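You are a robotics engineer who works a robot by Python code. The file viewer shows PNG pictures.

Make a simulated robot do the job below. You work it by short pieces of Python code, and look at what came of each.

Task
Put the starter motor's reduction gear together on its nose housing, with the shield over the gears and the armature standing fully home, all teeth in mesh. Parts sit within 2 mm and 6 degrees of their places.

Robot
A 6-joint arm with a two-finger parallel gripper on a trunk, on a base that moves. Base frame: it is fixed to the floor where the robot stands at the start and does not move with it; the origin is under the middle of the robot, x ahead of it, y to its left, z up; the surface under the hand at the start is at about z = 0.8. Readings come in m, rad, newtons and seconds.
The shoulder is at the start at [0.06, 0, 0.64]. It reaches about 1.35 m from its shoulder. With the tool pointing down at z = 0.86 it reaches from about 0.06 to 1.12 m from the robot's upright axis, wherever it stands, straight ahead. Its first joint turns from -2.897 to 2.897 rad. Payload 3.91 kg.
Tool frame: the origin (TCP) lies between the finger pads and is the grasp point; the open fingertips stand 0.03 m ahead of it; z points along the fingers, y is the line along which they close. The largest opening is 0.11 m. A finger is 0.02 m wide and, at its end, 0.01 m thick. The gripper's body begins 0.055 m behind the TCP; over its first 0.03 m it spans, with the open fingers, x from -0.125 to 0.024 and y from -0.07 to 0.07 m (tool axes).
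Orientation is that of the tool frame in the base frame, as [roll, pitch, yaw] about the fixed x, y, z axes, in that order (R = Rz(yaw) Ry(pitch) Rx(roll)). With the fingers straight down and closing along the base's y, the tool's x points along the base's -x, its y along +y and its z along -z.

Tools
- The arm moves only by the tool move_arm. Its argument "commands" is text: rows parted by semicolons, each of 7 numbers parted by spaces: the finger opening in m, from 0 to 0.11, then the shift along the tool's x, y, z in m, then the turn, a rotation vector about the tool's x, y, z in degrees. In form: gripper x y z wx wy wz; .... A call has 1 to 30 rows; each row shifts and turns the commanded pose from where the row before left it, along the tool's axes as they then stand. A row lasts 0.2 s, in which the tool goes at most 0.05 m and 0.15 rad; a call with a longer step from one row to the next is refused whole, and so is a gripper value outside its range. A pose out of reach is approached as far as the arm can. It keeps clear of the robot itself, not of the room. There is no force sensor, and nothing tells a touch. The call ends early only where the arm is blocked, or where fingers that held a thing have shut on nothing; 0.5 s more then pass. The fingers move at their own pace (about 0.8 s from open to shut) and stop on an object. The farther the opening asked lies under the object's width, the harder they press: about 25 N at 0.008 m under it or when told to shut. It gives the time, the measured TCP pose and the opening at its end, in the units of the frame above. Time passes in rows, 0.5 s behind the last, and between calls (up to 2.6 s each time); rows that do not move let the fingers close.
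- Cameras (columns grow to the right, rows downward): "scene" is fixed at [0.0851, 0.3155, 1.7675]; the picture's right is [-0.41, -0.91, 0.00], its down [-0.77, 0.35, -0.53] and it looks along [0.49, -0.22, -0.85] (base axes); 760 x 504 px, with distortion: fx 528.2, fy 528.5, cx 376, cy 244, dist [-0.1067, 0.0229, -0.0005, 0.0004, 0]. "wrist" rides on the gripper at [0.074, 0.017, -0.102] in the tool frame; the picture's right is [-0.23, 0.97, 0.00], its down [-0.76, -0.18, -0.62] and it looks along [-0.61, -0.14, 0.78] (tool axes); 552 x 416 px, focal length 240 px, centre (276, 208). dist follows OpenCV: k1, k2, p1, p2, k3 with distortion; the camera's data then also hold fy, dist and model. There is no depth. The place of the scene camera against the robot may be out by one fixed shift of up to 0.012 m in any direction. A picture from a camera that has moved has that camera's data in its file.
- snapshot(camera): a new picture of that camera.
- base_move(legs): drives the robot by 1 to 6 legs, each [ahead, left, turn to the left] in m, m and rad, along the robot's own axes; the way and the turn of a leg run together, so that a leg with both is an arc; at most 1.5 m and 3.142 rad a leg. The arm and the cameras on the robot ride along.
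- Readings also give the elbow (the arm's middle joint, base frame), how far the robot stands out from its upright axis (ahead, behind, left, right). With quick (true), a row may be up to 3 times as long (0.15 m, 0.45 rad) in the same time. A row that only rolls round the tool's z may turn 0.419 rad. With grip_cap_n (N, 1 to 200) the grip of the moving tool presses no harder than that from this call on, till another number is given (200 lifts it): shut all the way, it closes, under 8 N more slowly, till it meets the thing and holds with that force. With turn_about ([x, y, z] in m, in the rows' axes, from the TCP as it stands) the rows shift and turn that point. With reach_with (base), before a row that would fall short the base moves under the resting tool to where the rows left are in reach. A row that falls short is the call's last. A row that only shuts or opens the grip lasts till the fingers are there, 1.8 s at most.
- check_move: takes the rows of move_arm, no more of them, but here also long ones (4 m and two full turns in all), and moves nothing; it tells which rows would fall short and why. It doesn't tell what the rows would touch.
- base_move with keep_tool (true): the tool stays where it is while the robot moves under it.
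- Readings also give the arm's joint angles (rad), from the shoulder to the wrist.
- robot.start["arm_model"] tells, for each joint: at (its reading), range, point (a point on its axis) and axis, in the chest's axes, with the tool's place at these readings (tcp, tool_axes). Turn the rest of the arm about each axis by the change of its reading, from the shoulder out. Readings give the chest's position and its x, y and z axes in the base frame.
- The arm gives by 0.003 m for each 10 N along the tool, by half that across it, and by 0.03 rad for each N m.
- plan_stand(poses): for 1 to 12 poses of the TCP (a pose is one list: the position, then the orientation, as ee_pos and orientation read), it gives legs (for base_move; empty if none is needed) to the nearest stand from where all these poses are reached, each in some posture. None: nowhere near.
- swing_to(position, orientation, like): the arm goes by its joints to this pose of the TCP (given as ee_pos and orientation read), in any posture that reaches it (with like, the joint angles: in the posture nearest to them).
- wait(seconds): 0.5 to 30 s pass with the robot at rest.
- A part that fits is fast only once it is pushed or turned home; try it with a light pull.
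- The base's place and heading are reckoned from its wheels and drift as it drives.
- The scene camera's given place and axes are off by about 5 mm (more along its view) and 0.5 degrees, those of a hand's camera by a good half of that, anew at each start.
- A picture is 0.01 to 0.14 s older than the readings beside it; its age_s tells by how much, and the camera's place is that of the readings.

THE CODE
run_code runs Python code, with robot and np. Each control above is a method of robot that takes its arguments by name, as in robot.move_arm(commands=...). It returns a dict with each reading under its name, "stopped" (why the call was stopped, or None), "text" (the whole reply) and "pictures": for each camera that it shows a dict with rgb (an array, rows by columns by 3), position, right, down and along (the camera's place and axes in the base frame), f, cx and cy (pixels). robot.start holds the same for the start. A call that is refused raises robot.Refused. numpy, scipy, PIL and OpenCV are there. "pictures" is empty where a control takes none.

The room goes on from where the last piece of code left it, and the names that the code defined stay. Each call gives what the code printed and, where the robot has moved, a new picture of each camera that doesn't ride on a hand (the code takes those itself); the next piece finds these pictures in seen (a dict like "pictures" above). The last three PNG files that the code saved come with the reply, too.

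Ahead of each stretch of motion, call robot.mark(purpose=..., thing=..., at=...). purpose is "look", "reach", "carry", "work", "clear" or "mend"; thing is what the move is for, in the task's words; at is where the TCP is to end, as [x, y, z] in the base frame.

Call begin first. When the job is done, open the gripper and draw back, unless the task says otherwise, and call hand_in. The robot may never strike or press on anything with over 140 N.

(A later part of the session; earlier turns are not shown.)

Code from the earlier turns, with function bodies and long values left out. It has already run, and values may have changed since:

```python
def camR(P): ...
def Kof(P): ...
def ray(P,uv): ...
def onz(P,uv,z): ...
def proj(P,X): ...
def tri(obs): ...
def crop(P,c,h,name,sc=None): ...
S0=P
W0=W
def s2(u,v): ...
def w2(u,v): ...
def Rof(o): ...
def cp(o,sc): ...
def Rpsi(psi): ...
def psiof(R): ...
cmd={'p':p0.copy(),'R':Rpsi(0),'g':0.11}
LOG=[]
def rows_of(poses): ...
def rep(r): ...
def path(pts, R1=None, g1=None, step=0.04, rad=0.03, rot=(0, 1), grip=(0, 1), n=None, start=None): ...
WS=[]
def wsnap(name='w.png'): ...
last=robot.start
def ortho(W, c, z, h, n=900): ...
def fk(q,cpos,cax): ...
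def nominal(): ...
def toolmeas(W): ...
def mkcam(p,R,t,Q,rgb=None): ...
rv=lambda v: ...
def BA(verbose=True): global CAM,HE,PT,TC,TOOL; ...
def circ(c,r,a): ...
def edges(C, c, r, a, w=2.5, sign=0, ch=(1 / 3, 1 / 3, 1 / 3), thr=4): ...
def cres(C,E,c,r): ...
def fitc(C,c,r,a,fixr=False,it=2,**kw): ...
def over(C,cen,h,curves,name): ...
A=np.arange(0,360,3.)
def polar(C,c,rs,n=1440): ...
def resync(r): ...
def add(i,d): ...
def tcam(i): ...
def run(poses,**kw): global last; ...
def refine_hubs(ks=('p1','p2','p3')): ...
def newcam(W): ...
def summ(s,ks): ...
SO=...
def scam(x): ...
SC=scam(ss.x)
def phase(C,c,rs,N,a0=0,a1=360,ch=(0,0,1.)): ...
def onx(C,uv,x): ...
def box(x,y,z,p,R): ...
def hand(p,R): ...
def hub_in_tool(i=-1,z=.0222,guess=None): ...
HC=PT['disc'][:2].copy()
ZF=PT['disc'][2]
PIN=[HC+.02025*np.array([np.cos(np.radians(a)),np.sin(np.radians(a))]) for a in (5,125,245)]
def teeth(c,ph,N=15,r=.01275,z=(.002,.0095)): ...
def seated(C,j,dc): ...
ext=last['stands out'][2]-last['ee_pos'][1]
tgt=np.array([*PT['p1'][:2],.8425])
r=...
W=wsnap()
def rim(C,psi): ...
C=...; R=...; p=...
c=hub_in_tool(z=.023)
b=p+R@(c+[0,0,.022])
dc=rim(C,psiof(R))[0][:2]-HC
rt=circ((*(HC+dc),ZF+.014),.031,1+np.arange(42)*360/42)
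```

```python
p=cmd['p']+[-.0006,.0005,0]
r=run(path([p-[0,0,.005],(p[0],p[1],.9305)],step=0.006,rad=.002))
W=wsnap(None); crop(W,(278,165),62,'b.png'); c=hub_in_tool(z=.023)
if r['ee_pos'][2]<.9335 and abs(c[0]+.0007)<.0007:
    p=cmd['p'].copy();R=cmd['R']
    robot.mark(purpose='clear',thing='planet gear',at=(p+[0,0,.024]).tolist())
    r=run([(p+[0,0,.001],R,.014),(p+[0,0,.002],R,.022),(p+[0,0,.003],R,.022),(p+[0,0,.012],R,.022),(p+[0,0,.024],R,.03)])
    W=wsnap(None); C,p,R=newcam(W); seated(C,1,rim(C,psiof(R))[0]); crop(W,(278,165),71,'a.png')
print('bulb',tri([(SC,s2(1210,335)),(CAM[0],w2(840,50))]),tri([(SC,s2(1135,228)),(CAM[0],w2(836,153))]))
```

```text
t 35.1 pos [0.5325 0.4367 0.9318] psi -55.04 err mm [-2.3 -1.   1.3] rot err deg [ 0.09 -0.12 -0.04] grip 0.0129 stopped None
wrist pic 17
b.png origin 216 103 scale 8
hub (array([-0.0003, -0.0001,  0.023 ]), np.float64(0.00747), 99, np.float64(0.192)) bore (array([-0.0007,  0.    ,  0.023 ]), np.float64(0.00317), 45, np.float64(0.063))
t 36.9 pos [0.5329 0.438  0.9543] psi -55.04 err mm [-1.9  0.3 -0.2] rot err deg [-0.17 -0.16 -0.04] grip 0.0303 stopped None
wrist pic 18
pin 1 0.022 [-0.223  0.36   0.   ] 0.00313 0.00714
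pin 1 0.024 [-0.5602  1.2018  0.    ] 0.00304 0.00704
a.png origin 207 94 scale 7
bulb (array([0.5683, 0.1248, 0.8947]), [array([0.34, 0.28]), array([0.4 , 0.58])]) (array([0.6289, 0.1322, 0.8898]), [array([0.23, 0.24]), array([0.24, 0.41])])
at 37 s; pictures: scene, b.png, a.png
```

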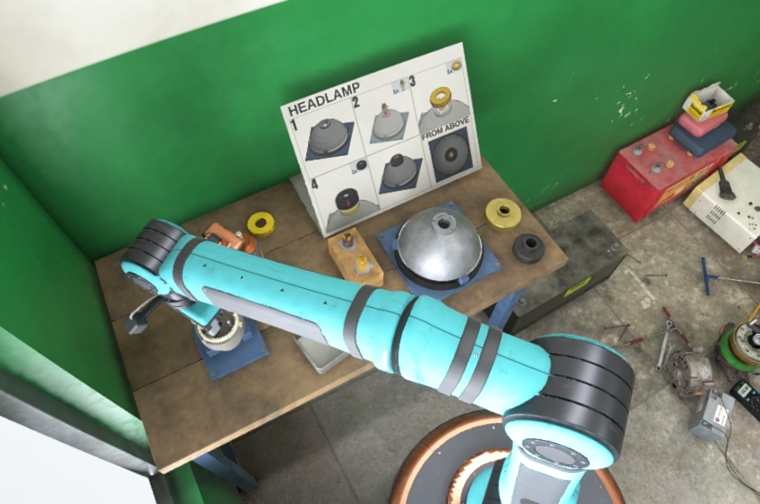

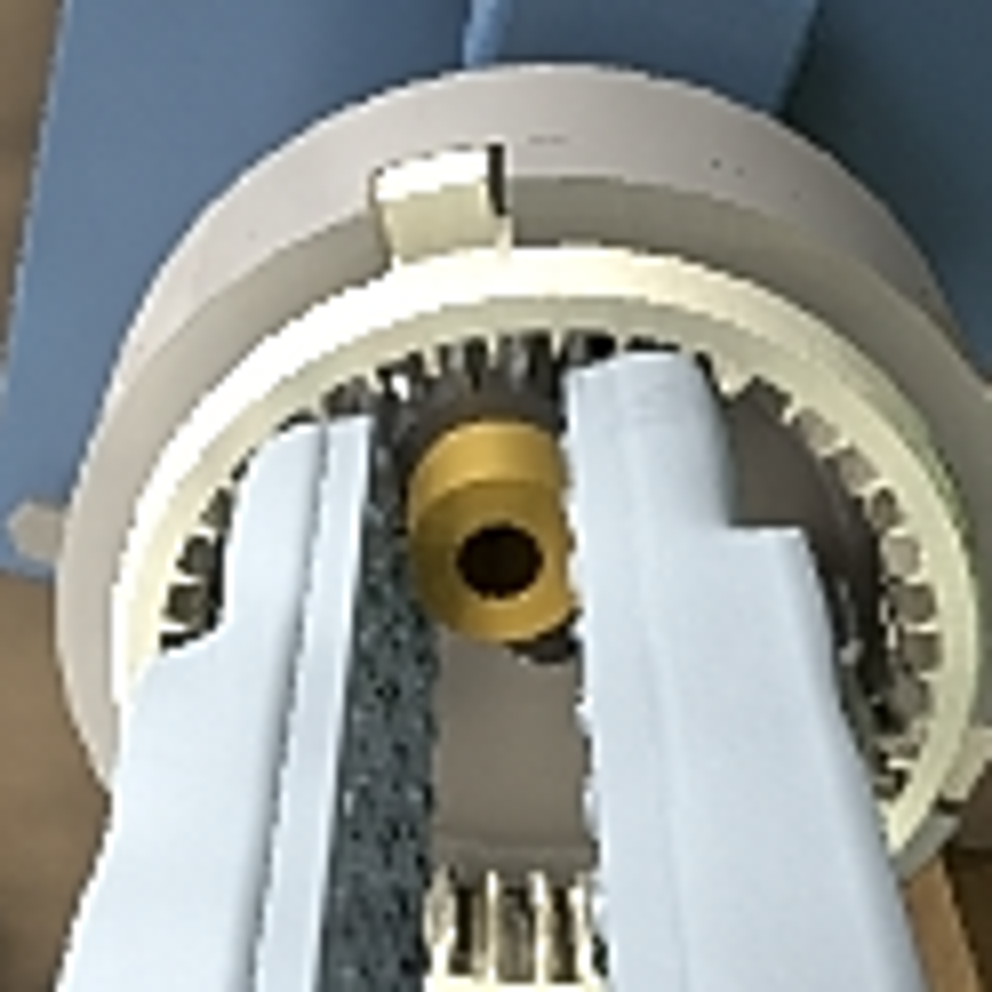

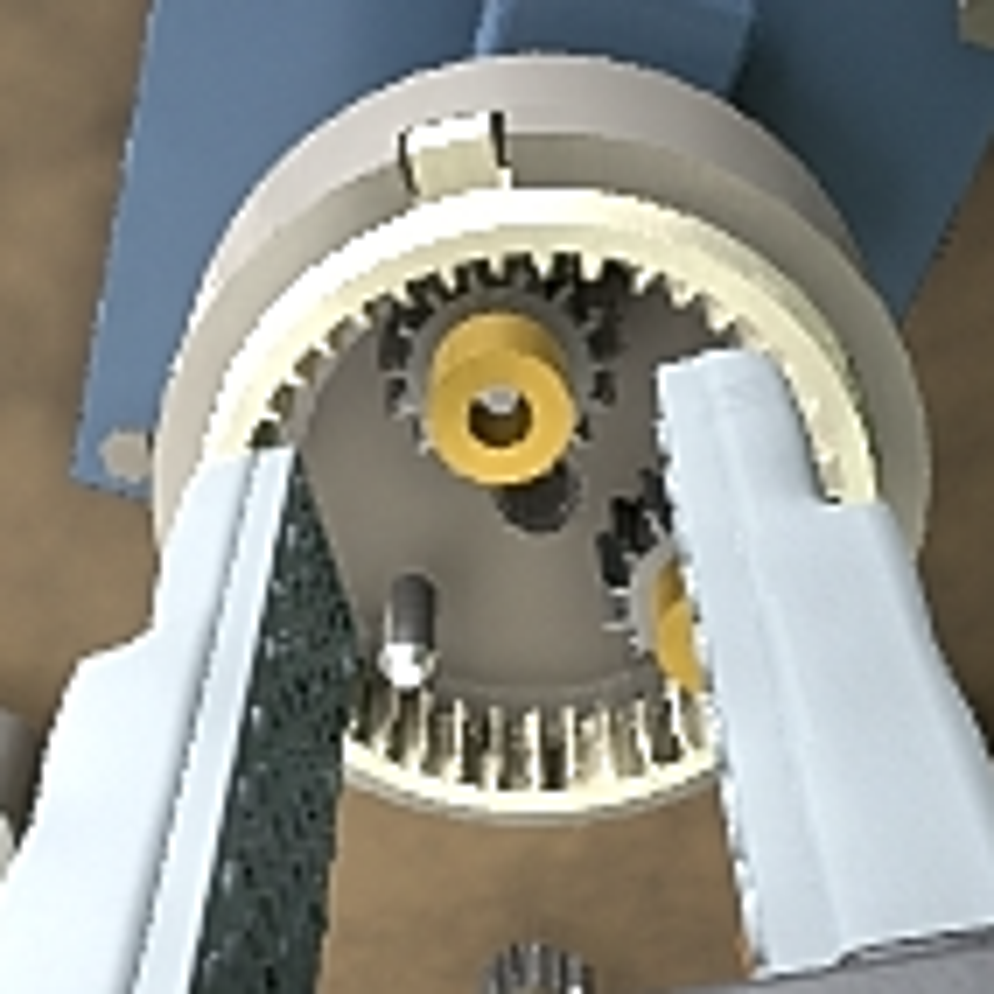

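```python
def intool(Cw,p,R):
    M=R.T@camR(Cw); return dict(Cw,position=R.T@(Cw['position']-p),right=M[:,0],down=M[:,1],along=M[:,2])
def ony(C,uv,y):
    d=ray(C,uv);o=C['position'];return (o+d*((y-o[1])/d[:,1])[:,None])
k=cp((389,9),7);Ct=intool(SC,*TOOL[0])
for y in (.045,.05,.055):print(y,ony(Ct,[k(160,400),k(100,320),k(165,95),k(215,185)],y).tolist())
k=cp((124,204),7);Ct=intool(SC,*TOOL[10])
print('camera outline',onz(Ct,[k(100,770),k(148,855),k(235,845),k(250,790),k(190,710)],-.11))
def solid(x,y,z,n=9): return np.array(np.meshgrid(np.linspace(*x,n),np.linspace(*y,n),np.linspace(*z,n))).reshape(3,-1).T
HB={'body':solid((-.024,.024),(-.055,.055),(-.055,-.11)),'copper':solid((-.127,-.07),(-.053,.053),(-.06,-.14),13),'cam':solid((-.016,.016),(-.016,.016),(-.026,.002))@HE[1].T+HE[0]}
AC=np.array([.674,.3298])
def dcyl(X,c,r,top): return np.hypot(np.maximum(np.hypot(X[:,0]-c[0],X[:,1]-c[1])-r,0),np.maximum(X[:,2]-top,0)).min()
def clear(p,R):
    o={}
    for n,X in HB.items():
        X=X@R.T+p
        o[n+'-arm']=min(dcyl(X,AC,*a) for a in ((.027,.911),(.021,.918),(.015,.941),(.005,.958)))
        if n=='copper': o['bulb']=min(dcyl(X,(.568,.125),.011,.897),dcyl(X,(.629,.132),.011,.895))
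        o[n+'-hous']=dcyl(X,HC,.044,.906)
    return {a:round(b*1e3) for a,b in o.items()}
for psi in (-85,-90,-95,-100,-105): print(psi,clear(np.array([.6117,.2706,.843]),Rpsi(psi)))
crop(S0,(353,252),25,'a.png');crop(W0,(410,55),45,'b.png')
```

```text
0.045 [[-0.09561300902996306, 0.044999999999999984, -0.0532112530385509], [-0.12779129036238657, 0.044999999999999984, -0.052510833500778675], [-0.10317724050411192, 0.044999999999999984, -0.12914434330082325], [-0.07810913587127633, 0.044999999999999984, -0.12313828615013084]]
0.05 [[-0.08638554434681667, 0.04999999999999999, -0.061687124882188527], [-0.1180738623902261, 0.04999999999999999, -0.06099737029749053], [-0.09383459888862244, 0.04999999999999999, -0.13646401832134403], [-0.06914819428719532, 0.04999999999999999, -0.13054941252832858]]
0.055 [[-0.07715807966367016, 0.05499999999999999, -0.07016299672582627], [-0.10835643441806542, 0.05499999999999999, -0.06948390709420238], [-0.08449195727313308, 0.05499999999999999, -0.1437836933418648], [-0.06018725270311431, 0.05499999999999999, -0.13796053890652626]]
camera outline [[ 0.0883  0.0364 -0.11  ]
 [ 0.0973  0.0129 -0.11  ]
 [ 0.0853 -0.0019 -0.11  ]
 [ 0.0739  0.0043 -0.11  ]
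 [ 0.0668  0.0293 -0.11  ]]
-85 {'body-arm': 5, 'body-hous': 86, 'copper-arm': 97, 'bulb': 7, 'copper-hous': 180, 'cam-arm': 24, 'cam-hous': 52}
-90 {'body-arm': 9, 'body-hous': 82, 'copper-arm': 103, 'bulb': 8, 'copper-hous': 176, 'cam-arm': 18, 'cam-hous': 56}
-95 {'body-arm': 13, 'body-hous': 77, 'copper-arm': 107, 'bulb': 8, 'copper-hous': 170, 'cam-arm': 11, 'cam-hous': 61}
-100 {'body-arm': 18, 'body-hous': 73, 'copper-arm': 112, 'bulb': 8, 'copper-hous': 165, 'cam-arm': 4, 'cam-hous': 67}
-105 {'body-arm': 22, 'body-hous': 69, 'copper-arm': 116, 'bulb': 8, 'copper-hous': 159, 'cam-arm': 0, 'cam-hous': 74}
a.png origin 328 227 scale 20
b.png origin 365 10 scale 11
at 37 s; pictures: a.png, b.png
```

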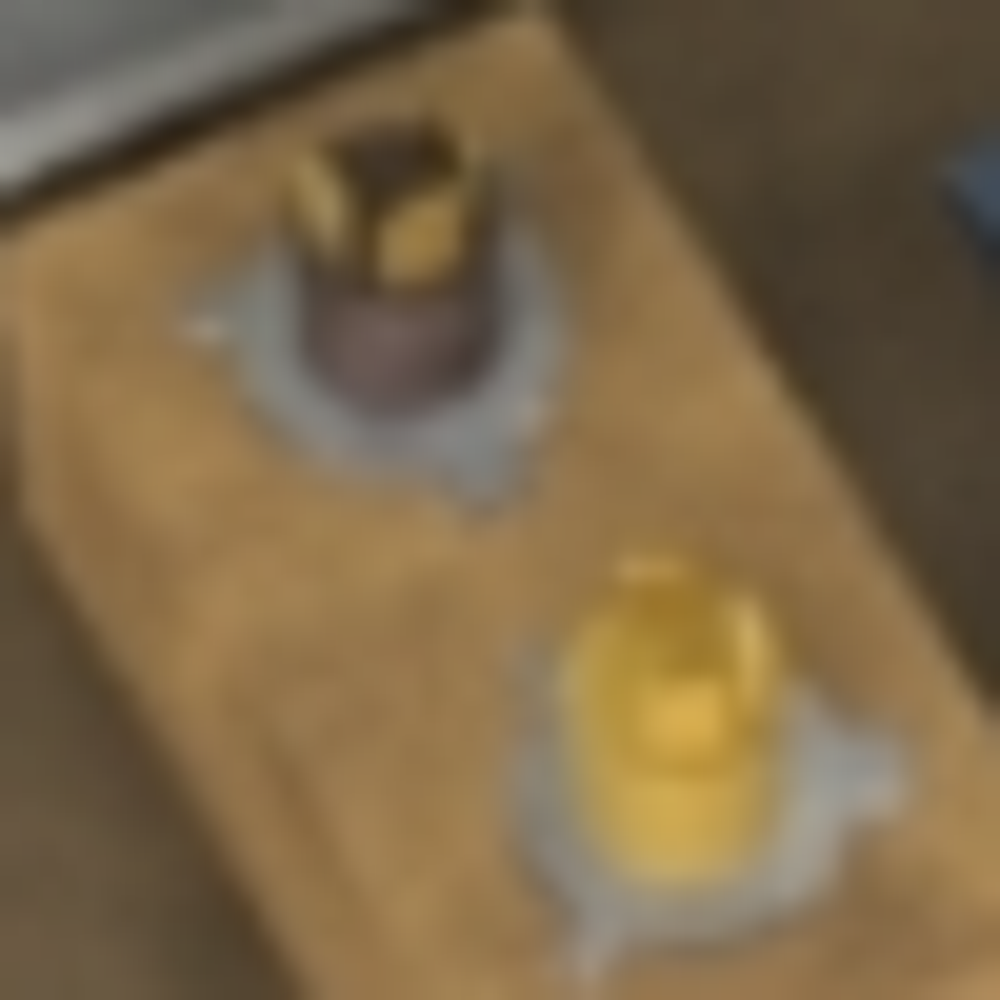

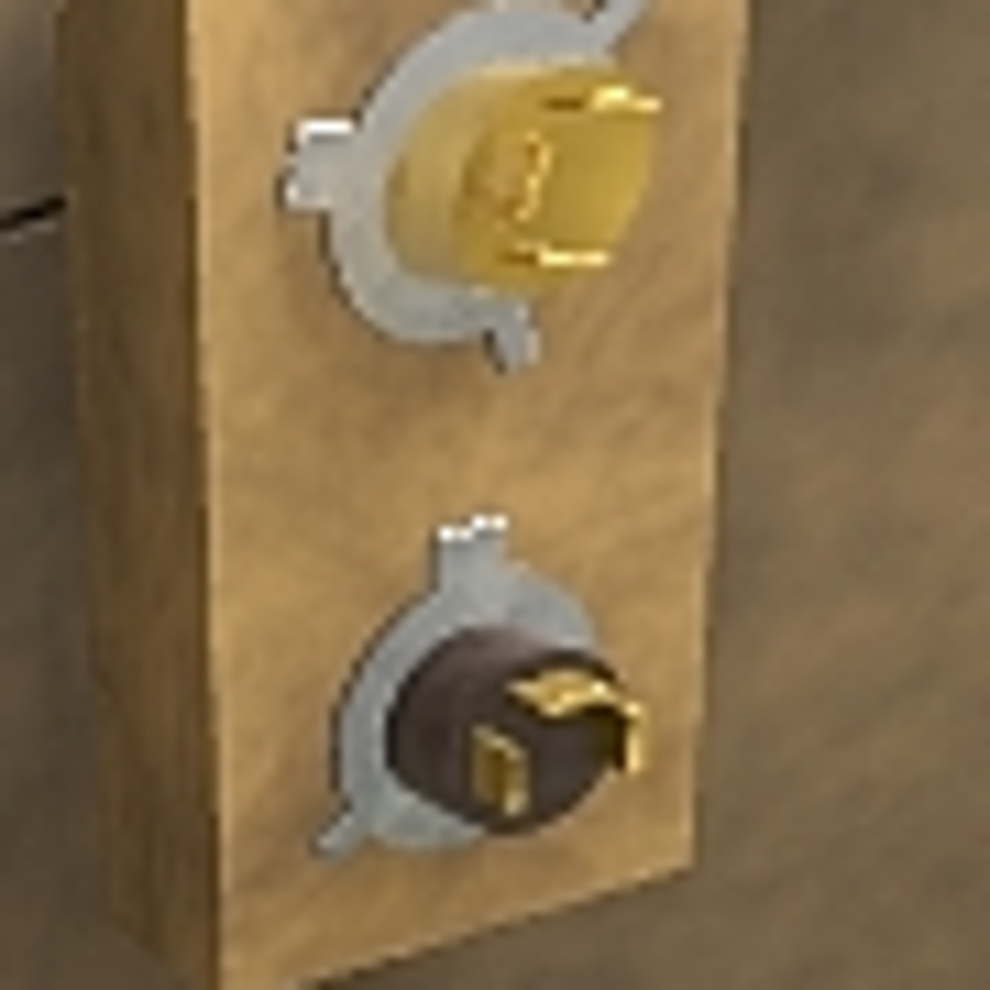

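```python
ka=cp((328,227),20);kb=cp((365,10),11)
T=[tri([(SC,ka(*a)),(CAM[0],kb(*b))])[0] for a,b in (((420,200),(590,688)),((312,170),(633,735)),((655,565),(575,258)),((680,685),(625,100)))];print(np.array(T))
assert max(t[2] for t in T)<.898
s=BA(False);summ(s,('disc','p3'));HC=PT['disc'][:2].copy();ZF=PT['disc'][2]
PIN=[HC+.02025*np.array([np.cos(np.radians(a)),np.sin(np.radians(a))]) for a in (5,125,245)]
tgt=np.array([*PT['p3'][:2],.8425])
robot.mark(purpose='reach',thing='planet gear',at=tgt.tolist())
r=run(path([(tgt[0]+.0005,tgt[1],.96),tgt+[.0005,0,.0003]],Rpsi(-94),0.03,step=0.03,rad=.045,rot=(0,.52)))
W=wsnap()
C,p,R=newcam(W); c=hub_in_tool(guess=R.T@(np.r_[PT['p3'][:2],PT['p2'][2]]-p)); print(R.T@(PT['p3']-p),last['stands out'])
b=p+R@(c+[0,0,.022]); over(C,(278,155),25,[teeth(b,17)],'a.png');
```

```text
[[0.6226 0.1306 0.893 ]
 [0.631  0.1383 0.8903]
 [0.5767 0.1246 0.8891]
 [0.5627 0.1278 0.89  ]]
135.3 204 [-2.6911 -1.555  -0.4229 -4.2811 -0.8055 -3.3885 -0.1312  0.8484  0.0411]
disc [0.546  0.4197 0.8841] 0.24
p3 [0.6118 0.2707 0.8215] 0.72
t 39.8 pos [0.6094 0.2718 0.8417] psi -93.94 err mm [-2.9  1.1 -1.1] rot err deg [0.06 0.09 0.06] grip 0.0303 stopped None
wrist pic 19
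hub (array([0.    , 0.0011, 0.0205]), np.float64(0.00708), 119, np.float64(0.066)) bore (array([0.    , 0.0011, 0.0205]), np.float64(0.00309), 45, np.float64(0.059))
[-0.0006  0.0018  0.0204] [0.678, 0.305, 0.371, 0.305]
a.png origin 253 130 scale 20
at 40 s; pictures: scene, w.png, a.png
```

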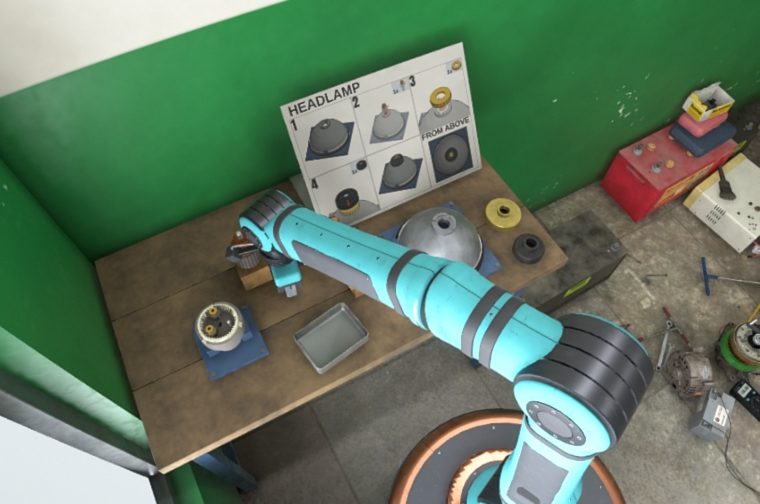

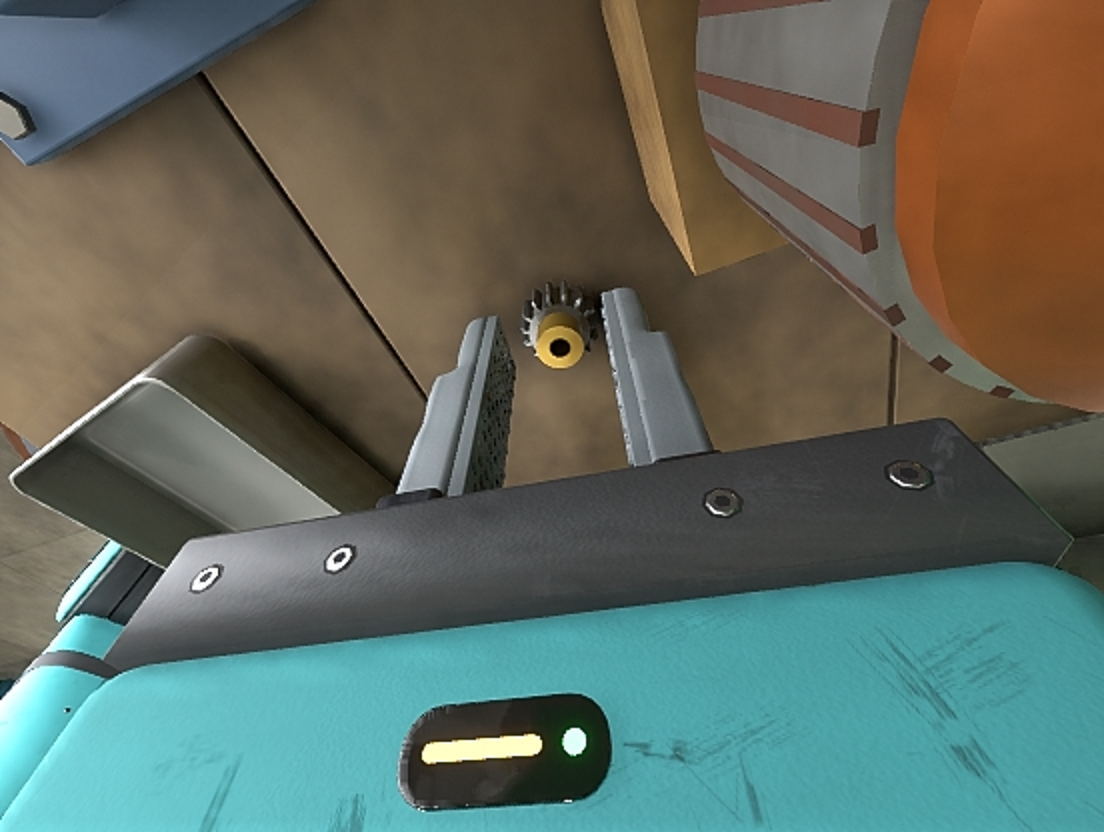

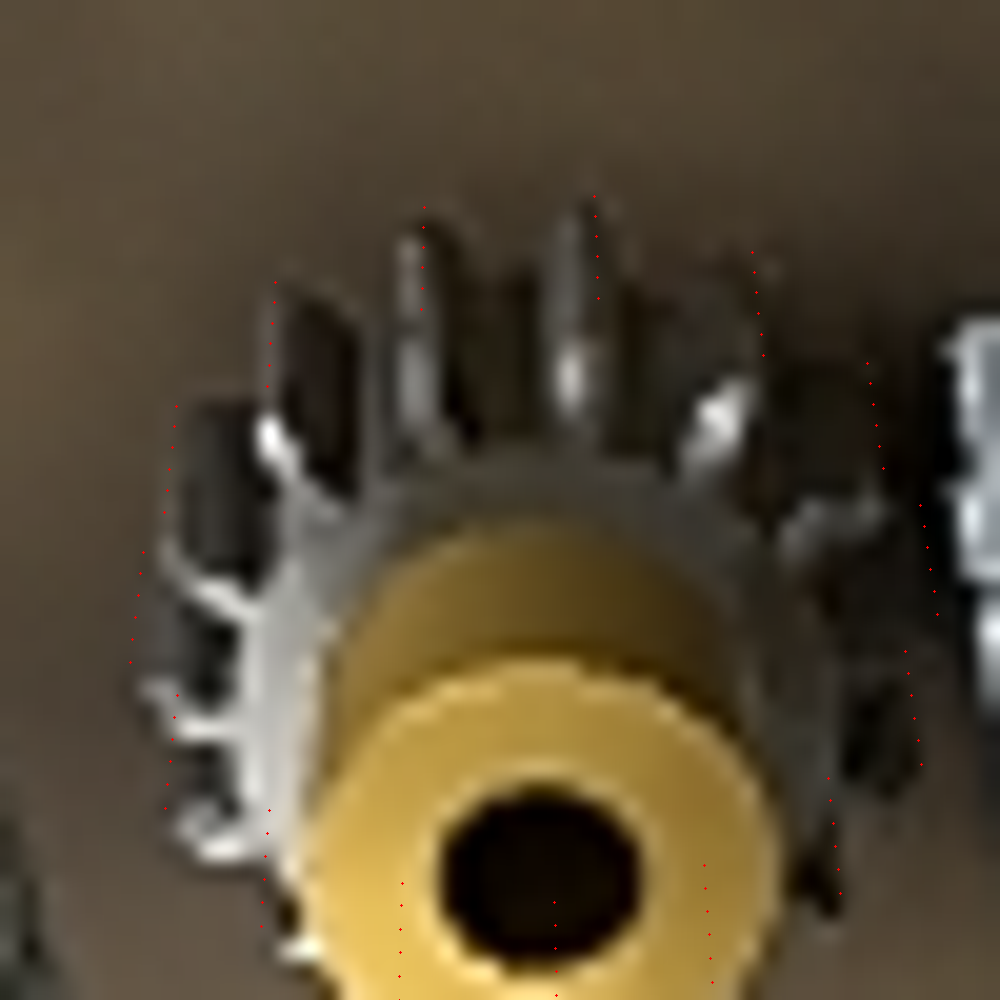

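```python
add(19,{'p3':proj(tcam(19),c)})
p=cmd['p']+cmd['R']@[0,.0006,-.0012]
r=run([(p,cmd['R'],.028),(p,cmd['R'],.022),(p,cmd['R'],.004)]);zg=r['ee_pos'][2]
if .009<r['gripper_width']<.016:
    robot.mark(purpose='carry',thing='planet gear',at=[*PIN[2].tolist(),.932])
    q=PIN[2]+[.0013,-.0005]
    r=run(path([(p[0],p[1],.975),(*q,.975),(*q,.953)],Rpsi(-106.5),step=0.03,rad=.045,rot=(.45,.92)))
W=wsnap(); c=hub_in_tool(z=.022)
C,p,R=newcam(W);f_=rim(C,psiof(R));print(f_)
b=p+R@(c+[0,0,.022]); dc=f_[0][:2]-HC; print(b,'need',(PIN[2]+dc-b[:2])*1e3)
over(C,(275,145),25,[teeth(b,5),circ((*(PIN[2]+dc),ZF),.00275,np.arange(0,360,15.))],'a.png');
```

```text
t 40.9 pos [0.6109 0.2701 0.8423] psi -93.88 err mm [-2.  -0.6 -1.7] rot err deg [0.36 0.18 0.12] grip 0.0133 stopped None
t 43.6 pos [0.538  0.4015 0.9542] psi -106.32 err mm [-0.7  0.6  1.2] rot err deg [ 0.36 -0.2   0.18] grip 0.0133 stopped None
wrist pic 20
hub (array([-0.0003, -0.0005,  0.022 ]), np.float64(0.00757), 96, np.float64(0.234)) bore (array([-0.   , -0.   ,  0.022]), np.float64(0.00319), 45, np.float64(0.063))
(array([0.546 , 0.4197, 0.8921]), np.float64(0.043), 85, np.float64(0.075))
[0.538  0.4012 0.9101] need [-0.4695  0.145 ]
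a.png origin 250 120 scale 20
at 44 s; pictures: scene, w.png, a.png
```

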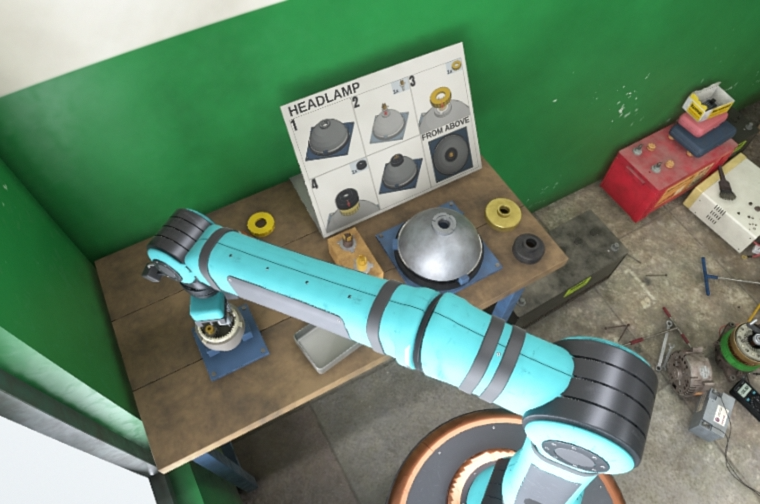

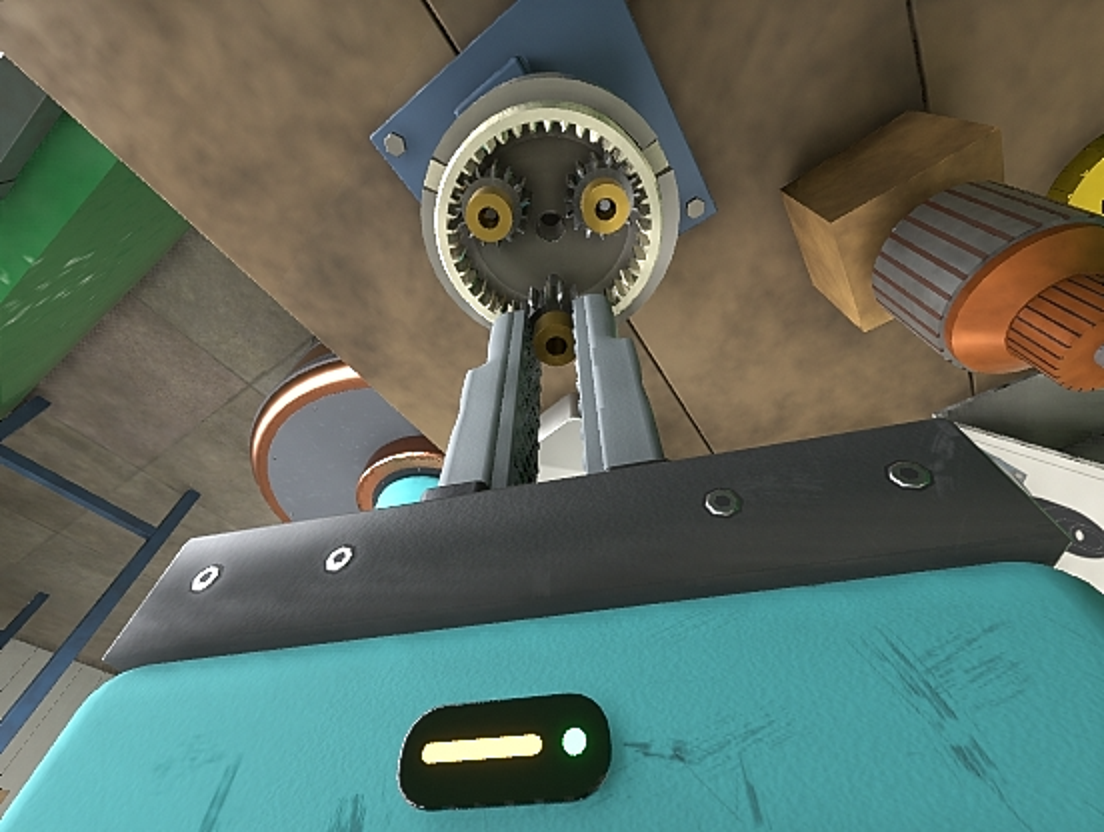

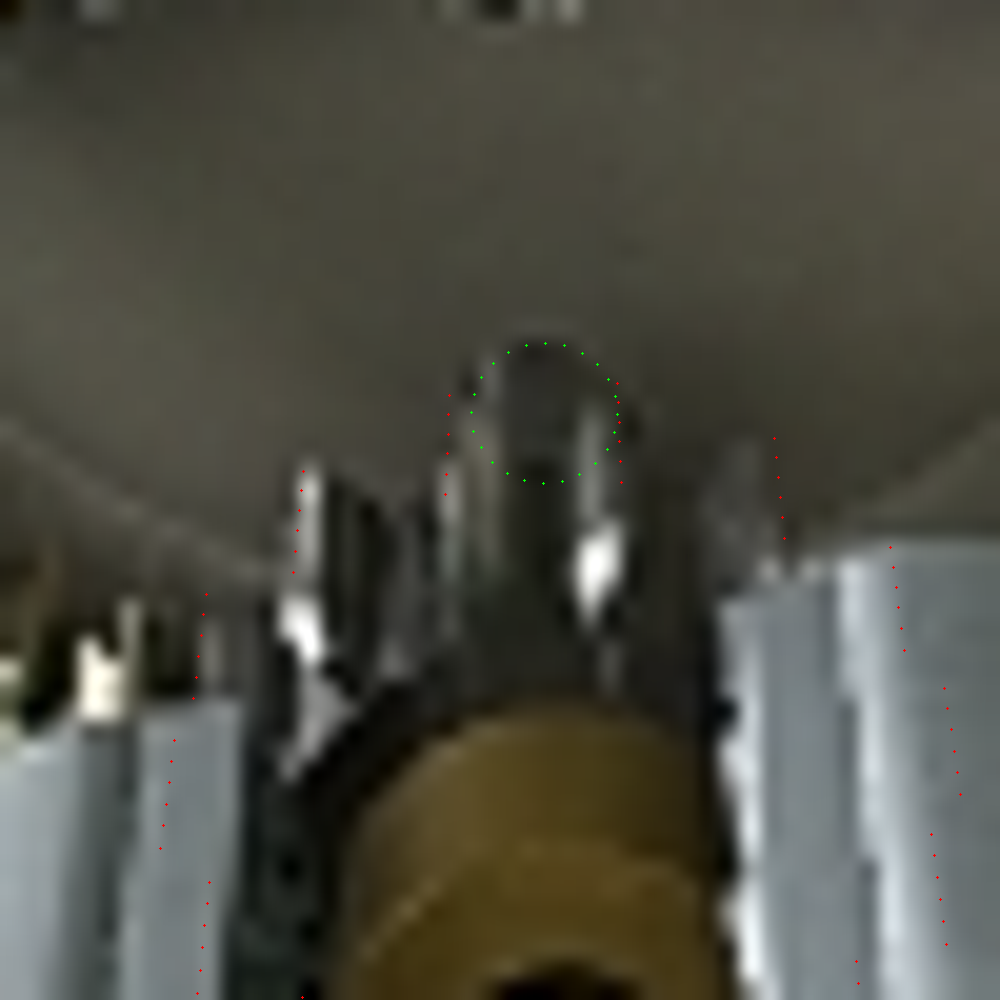

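```python
p=cmd['p']+[-.0003,.0002,0]
r=run(path([p-[0,0,.005],(p[0],p[1],.9308)],step=0.006,rad=.002))
W=wsnap(None); c=hub_in_tool(z=.022)
if r['ee_pos'][2]<.9337 and abs(c[0])<.0007:
    p=cmd['p'].copy();R=cmd['R']
    robot.mark(purpose='clear',thing='planet gear',at=(p+[0,0,.03]).tolist())
    r=run([(p+[0,0,.001],R,.014),(p+[0,0,.002],R,.022),(p+[0,0,.003],R,.022),(p+[0,0,.014],R,.022),(p+[0,0,.026],R,.03),(p+[0,0,.033],R,.05)])
    W=wsnap(); C,p,R=newcam(W)
    for j in range(3): seated(C,j,rim(C,psiof(R))[0])
crop(W,(275,110),71,'a.png')
```

```text
t 45.1 pos [0.5365 0.4032 0.9319] psi -106.32 err mm [-1.9  2.1  1.1] rot err deg [ 0.3  -0.18  0.18] grip 0.0133 stopped None
wrist pic 21
hub (array([-0.0003, -0.0004,  0.022 ]), np.float64(0.0074), 101, np.float64(0.226)) bore (array([ 0.   , -0.   ,  0.022]), np.float64(0.00314), 45, np.float64(0.064))
t 46.8 pos [0.5373 0.4003 0.9632] psi -106.26 err mm [-1.1 -0.8 -0.6] rot err deg [ 0.16 -0.08  0.24] grip 0.0501 stopped None
wrist pic 22
pin 0 0.022 [0.0768 0.0895 0.    ] 0.00322 0.00711
pin 0 0.024 [0.1458 0.6331 0.    ] 0.00318 0.00702
pin 1 0.022 [-0.1314  0.3203  0.    ] 0.00317 0.00707
pin 1 0.024 [0.3429 0.676  0.    ] 0.00313 0.00698
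pin 2 0.022 [-0.0125 -0.0267  0.    ] 0.0031 0.0071
pin 2 0.024 [0.4164 0.7667 0.    ] 0.00307 0.00701
a.png origin 204 39 scale 7
at 47 s; pictures: scene, w.png, a.png
```

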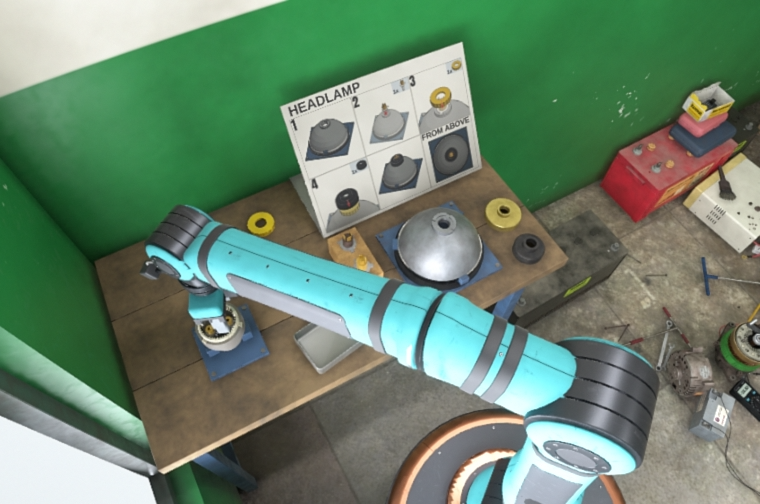

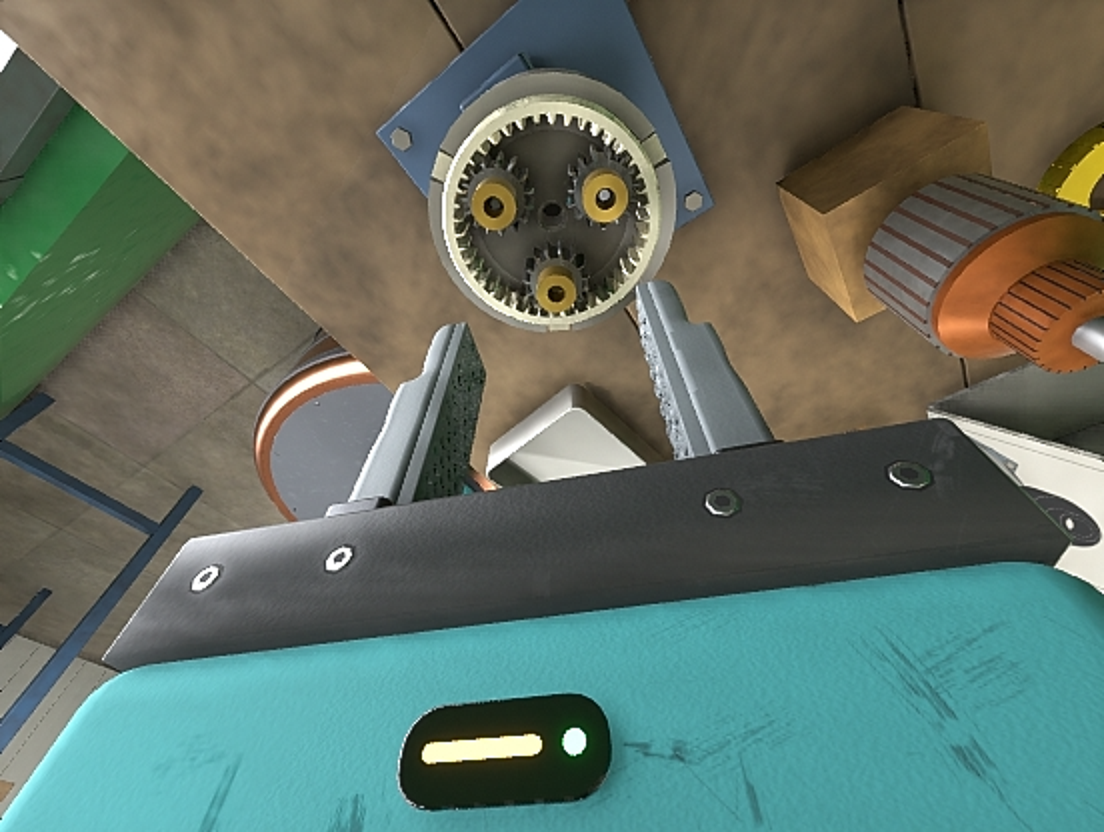

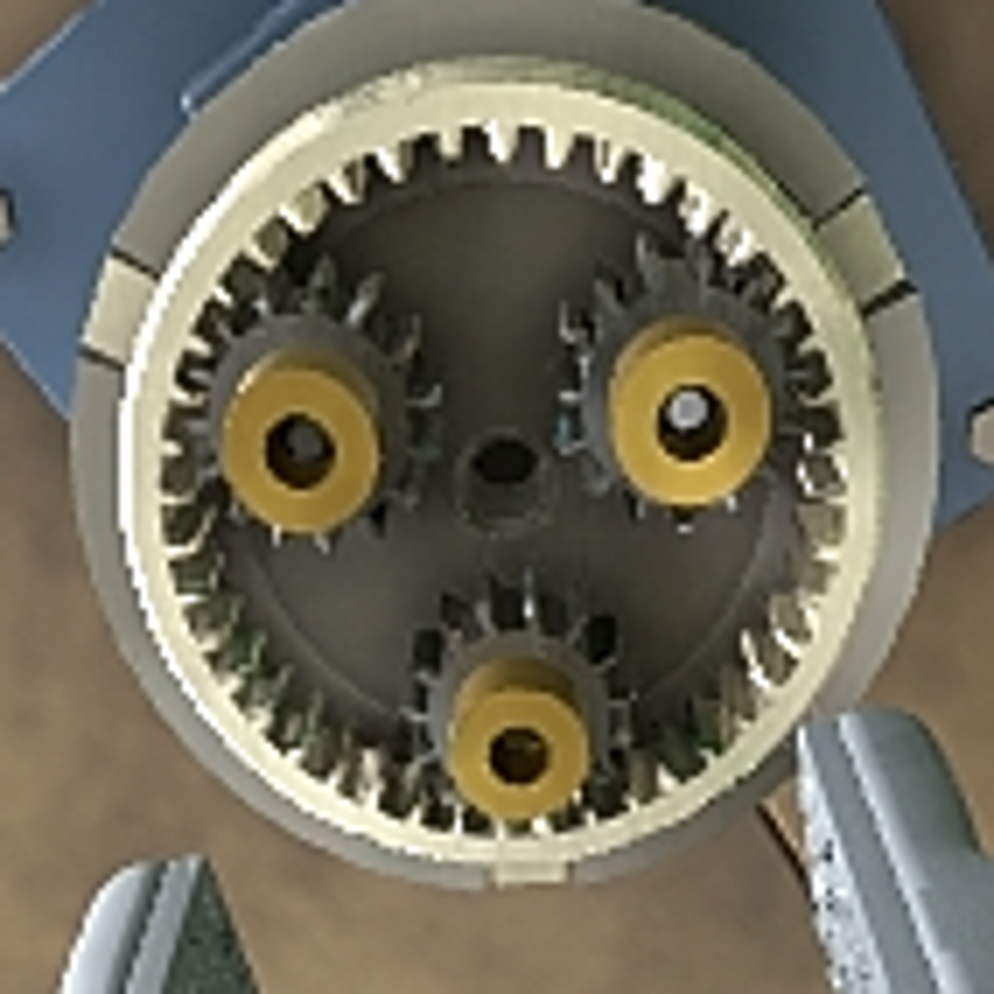

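```python
crop(seen['scene'],(420,125),62,'a.png');crop(W0,(175,65),62,'b.png');crop(S0,(505,222),45,'c.png')
print(tri([(SC,w2(1008,418)),(CAM[0],w2(366,197))]))
```

```text
a.png origin 358 63 scale 8
b.png origin 113 3 scale 8
c.png origin 460 177 scale 11
(array([ 0.5903, -0.224 ,  0.8352]), [array([ 0.49, -0.09]), array([0.68, 0.05])])
at 47 s; pictures: a.png, b.png, c.png
```

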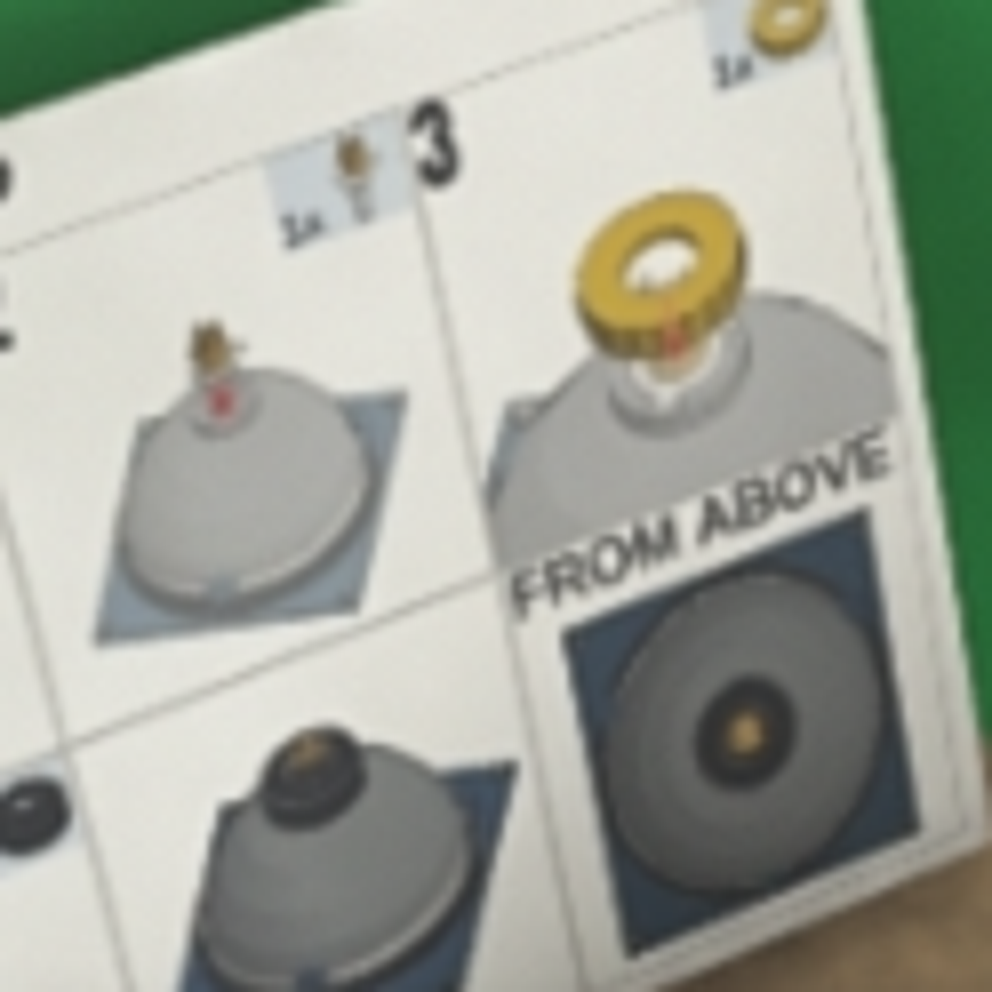

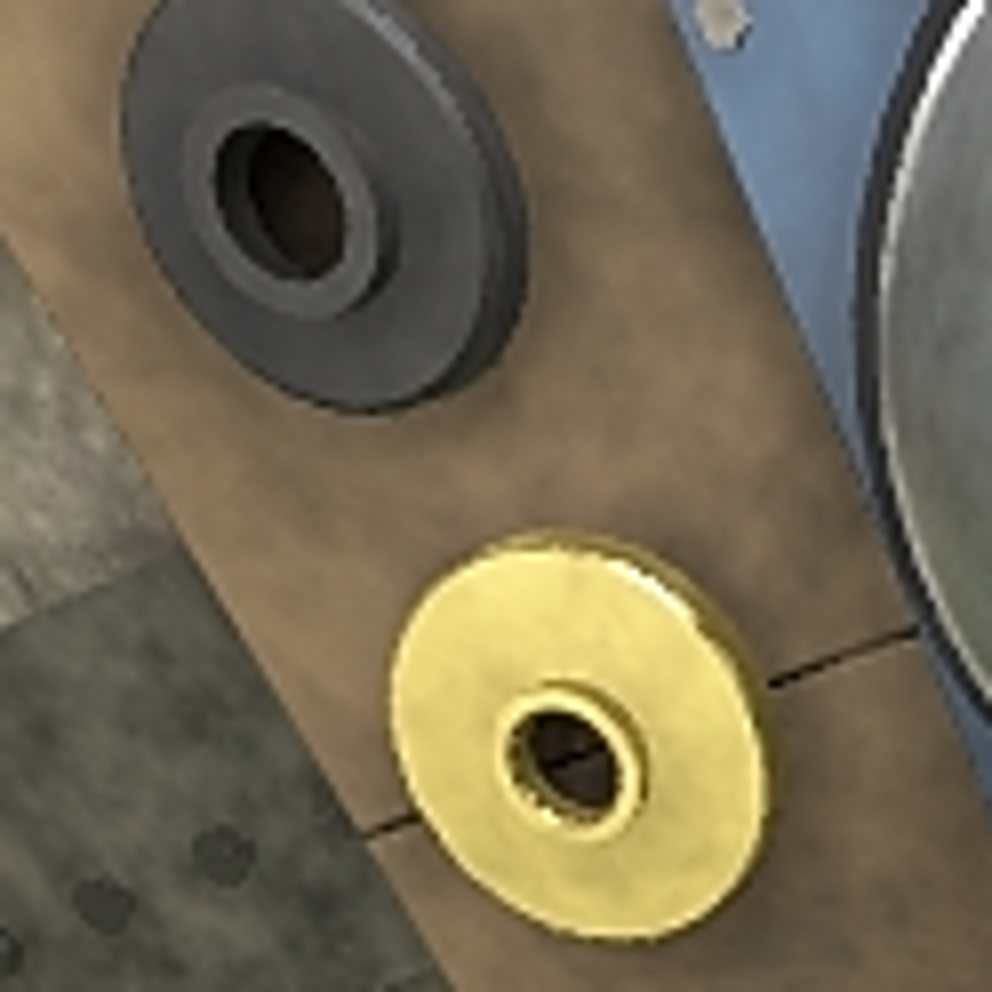

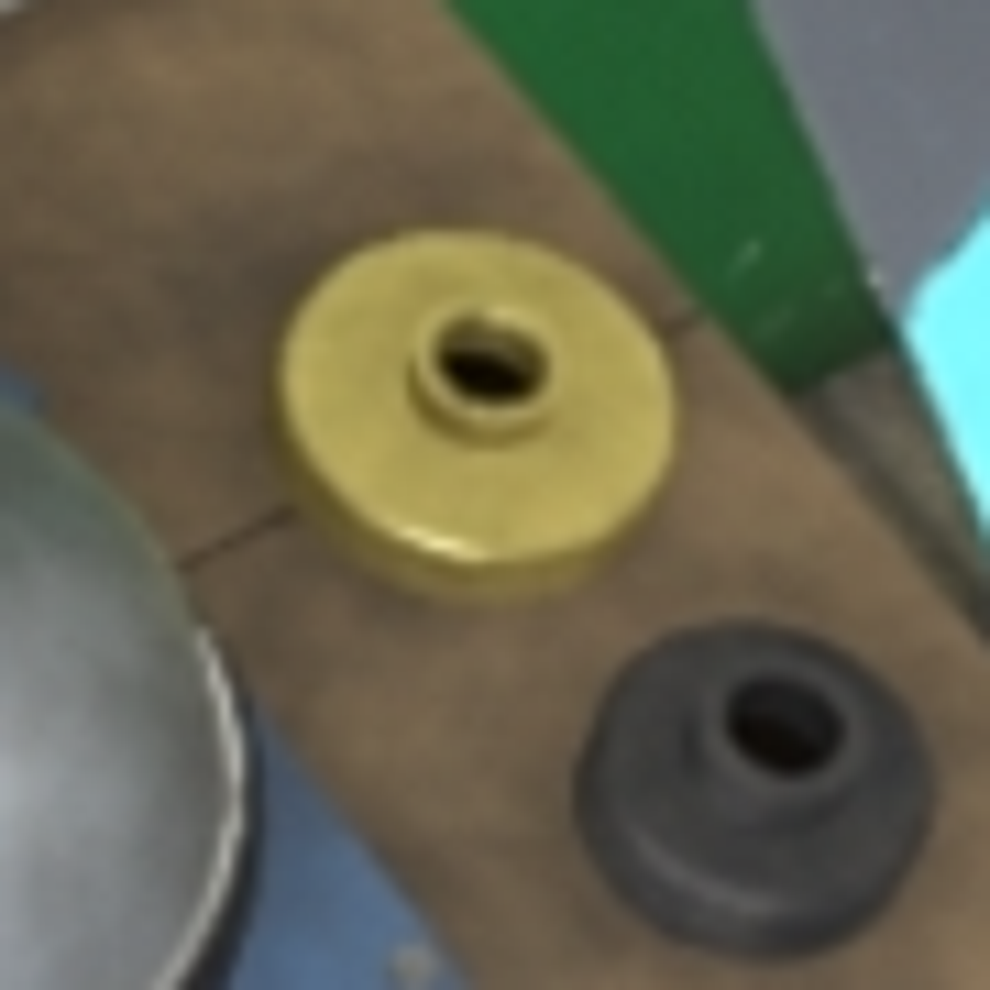

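```python
kb=cp((113,3),8);kc=cp((460,177),11)
SO.update({})
Xb=tri([(SC,kc(489,360)),(CAM[0],kb(563,766))]);print('boss',Xb)
Xr=tri([(SC,kc(785,724)),(CAM[0],kb(277,203))]);print('boot',Xr)
print('plank end',tri([(SC,kc(702,317)),(CAM[0],kb(363,838))]))
Xd=tri([(SC,w2(886,441)),(CAM[0],w2(565,121))]);print('dome top',Xd)
print('dome rim',np.hypot(*(onz(CAM[0],[kb(858,330),kb(905,600)],.815)-Xd[0])[:,:2].T), onz(CAM[0],[w2(478,205),w2(490,218)],.82))
print('boot r',np.hypot(*(onz(CAM[0],[kb(125,130),kb(370,415)],.825)-Xr[0])[:,:2].T))
for z in (.816,.82,.824):
    print(fitc(CAM[0],onz(CAM[0],kb(577,745),z),.04,np.arange(-140,10,2.),sign=-1,w=3,it=3,ch=(.5,.5,0)),fitc(SC,onz(SC,kc(477,395),z),.04,np.arange(-125,35,2.),sign=-1,w=3,it=3,ch=(.5,.5,0)))
for z in (.824,.828,.832): print(fitc(CAM[0],onz(CAM[0],kb(563,766),z),.011,A,sign=1,w=2,ch=(.5,.5,0)))
print(fitc(SC,(.591,-.227,.799),.04,np.arange(80,190,2.),sign=-1,w=3,it=3,ch=(.5,.5,-1),fixr=True))
```

```text
boss (array([ 0.591 , -0.2256,  0.8313]), [array([ 0.35, -0.07]), array([0.48, 0.04])])
boot (array([ 0.4908, -0.2304,  0.8365]), [array([ 0.07, -0.02]), array([0.12, 0.01])])
plank end (array([ 0.6002, -0.2916,  0.7994]), [array([ 0.4 , -0.15]), array([ 0.56, -0.06])])
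dome top (array([ 0.5637, -0.0472,  0.9256]), [array([0.93, 0.32]), array([1.34, 0.93])])
dome rim [0.0978 0.1016] [[ 0.6209 -0.1377  0.82  ]
 [ 0.6339 -0.1308  0.82  ]]
boot r [0.0309 0.0337]
(array([ 0.5921, -0.2285,  0.816 ]), np.float64(0.03976), 75, np.float64(0.184)) (array([ 0.5943, -0.2282,  0.816 ]), np.float64(0.03959), 80, np.float64(0.214))
(array([ 0.5915, -0.2268,  0.82  ]), np.float64(0.03941), 75, np.float64(0.177)) (array([ 0.5922, -0.2259,  0.82  ]), np.float64(0.03945), 80, np.float64(0.038))
(array([ 0.5908, -0.2252,  0.824 ]), np.float64(0.03905), 75, np.float64(0.178)) (array([ 0.59  , -0.2237,  0.824 ]), np.float64(0.03927), 80, np.float64(0.227))
(array([ 0.5923, -0.2293,  0.824 ]), np.float64(0.01199), 120, np.float64(0.165))
(array([ 0.5917, -0.2277,  0.828 ]), np.float64(0.01189), 120, np.float64(0.18))
(array([ 0.591 , -0.2261,  0.832 ]), np.float64(0.01178), 120, np.float64(0.169))
(array([ 0.5936, -0.2273,  0.799 ]), np.float64(0.04), 29, np.float64(0.259))
at 47 s; pictures: none, as the robot has not moved
```

```python
tgt=np.array([.5915,-.2262,.838])
robot.mark(purpose='reach',thing='shield',at=tgt.tolist())
ps=path([(.56,.15,1.0),(tgt[0]+.001,tgt[1]+.001,1.0),tgt+[.001,.001,0]],Rpsi(-128),0.10,step=0.047,rad=.08,rot=(0,.7),grip=(0,.6))
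print(len(ps),robot.check_move(commands=rows_of(ps))['text'])
r=run(ps);W=wsnap();crop(W,(278,160),83,'a.png');print(r['text'])
```

```text
18 every row is in reach
t 51.6 pos [ 0.5914 -0.2244  0.8355] psi -127.86 err mm [-1.1  0.8 -2.5] rot err deg [0.15 0.   0.14] grip 0.1001 stopped None
wrist pic 23
a.png origin 195 77 scale 6
clock: 51.6
ee_pos: [0.5914, -0.2244, 0.8355]
orientation: [-3.14, -0.002, 0.91]
gripper_width: 0.1001
joint angles: [0.401, 0.021, 0.0, 1.984, 0.005, 1.133, 1.827]
elbow: [0.1131, -0.0228, 1.2332]
joints allow a turn about the tool's z of: [1.047, -4.712]
robot x, y, heading: [0.0, -0.0019, 0.001]
stands out: [0.676, 0.305, 0.305, 0.357]
chest position: [0.0621, -0.0003, 0.6393]
chest axes: [[1.0, 0.0, -0.0029], [0.0, 1.0, 0.0008], [0.0029, -0.0008, 1.0]]
at 52 s; pictures: scene, w.png, a.png
```

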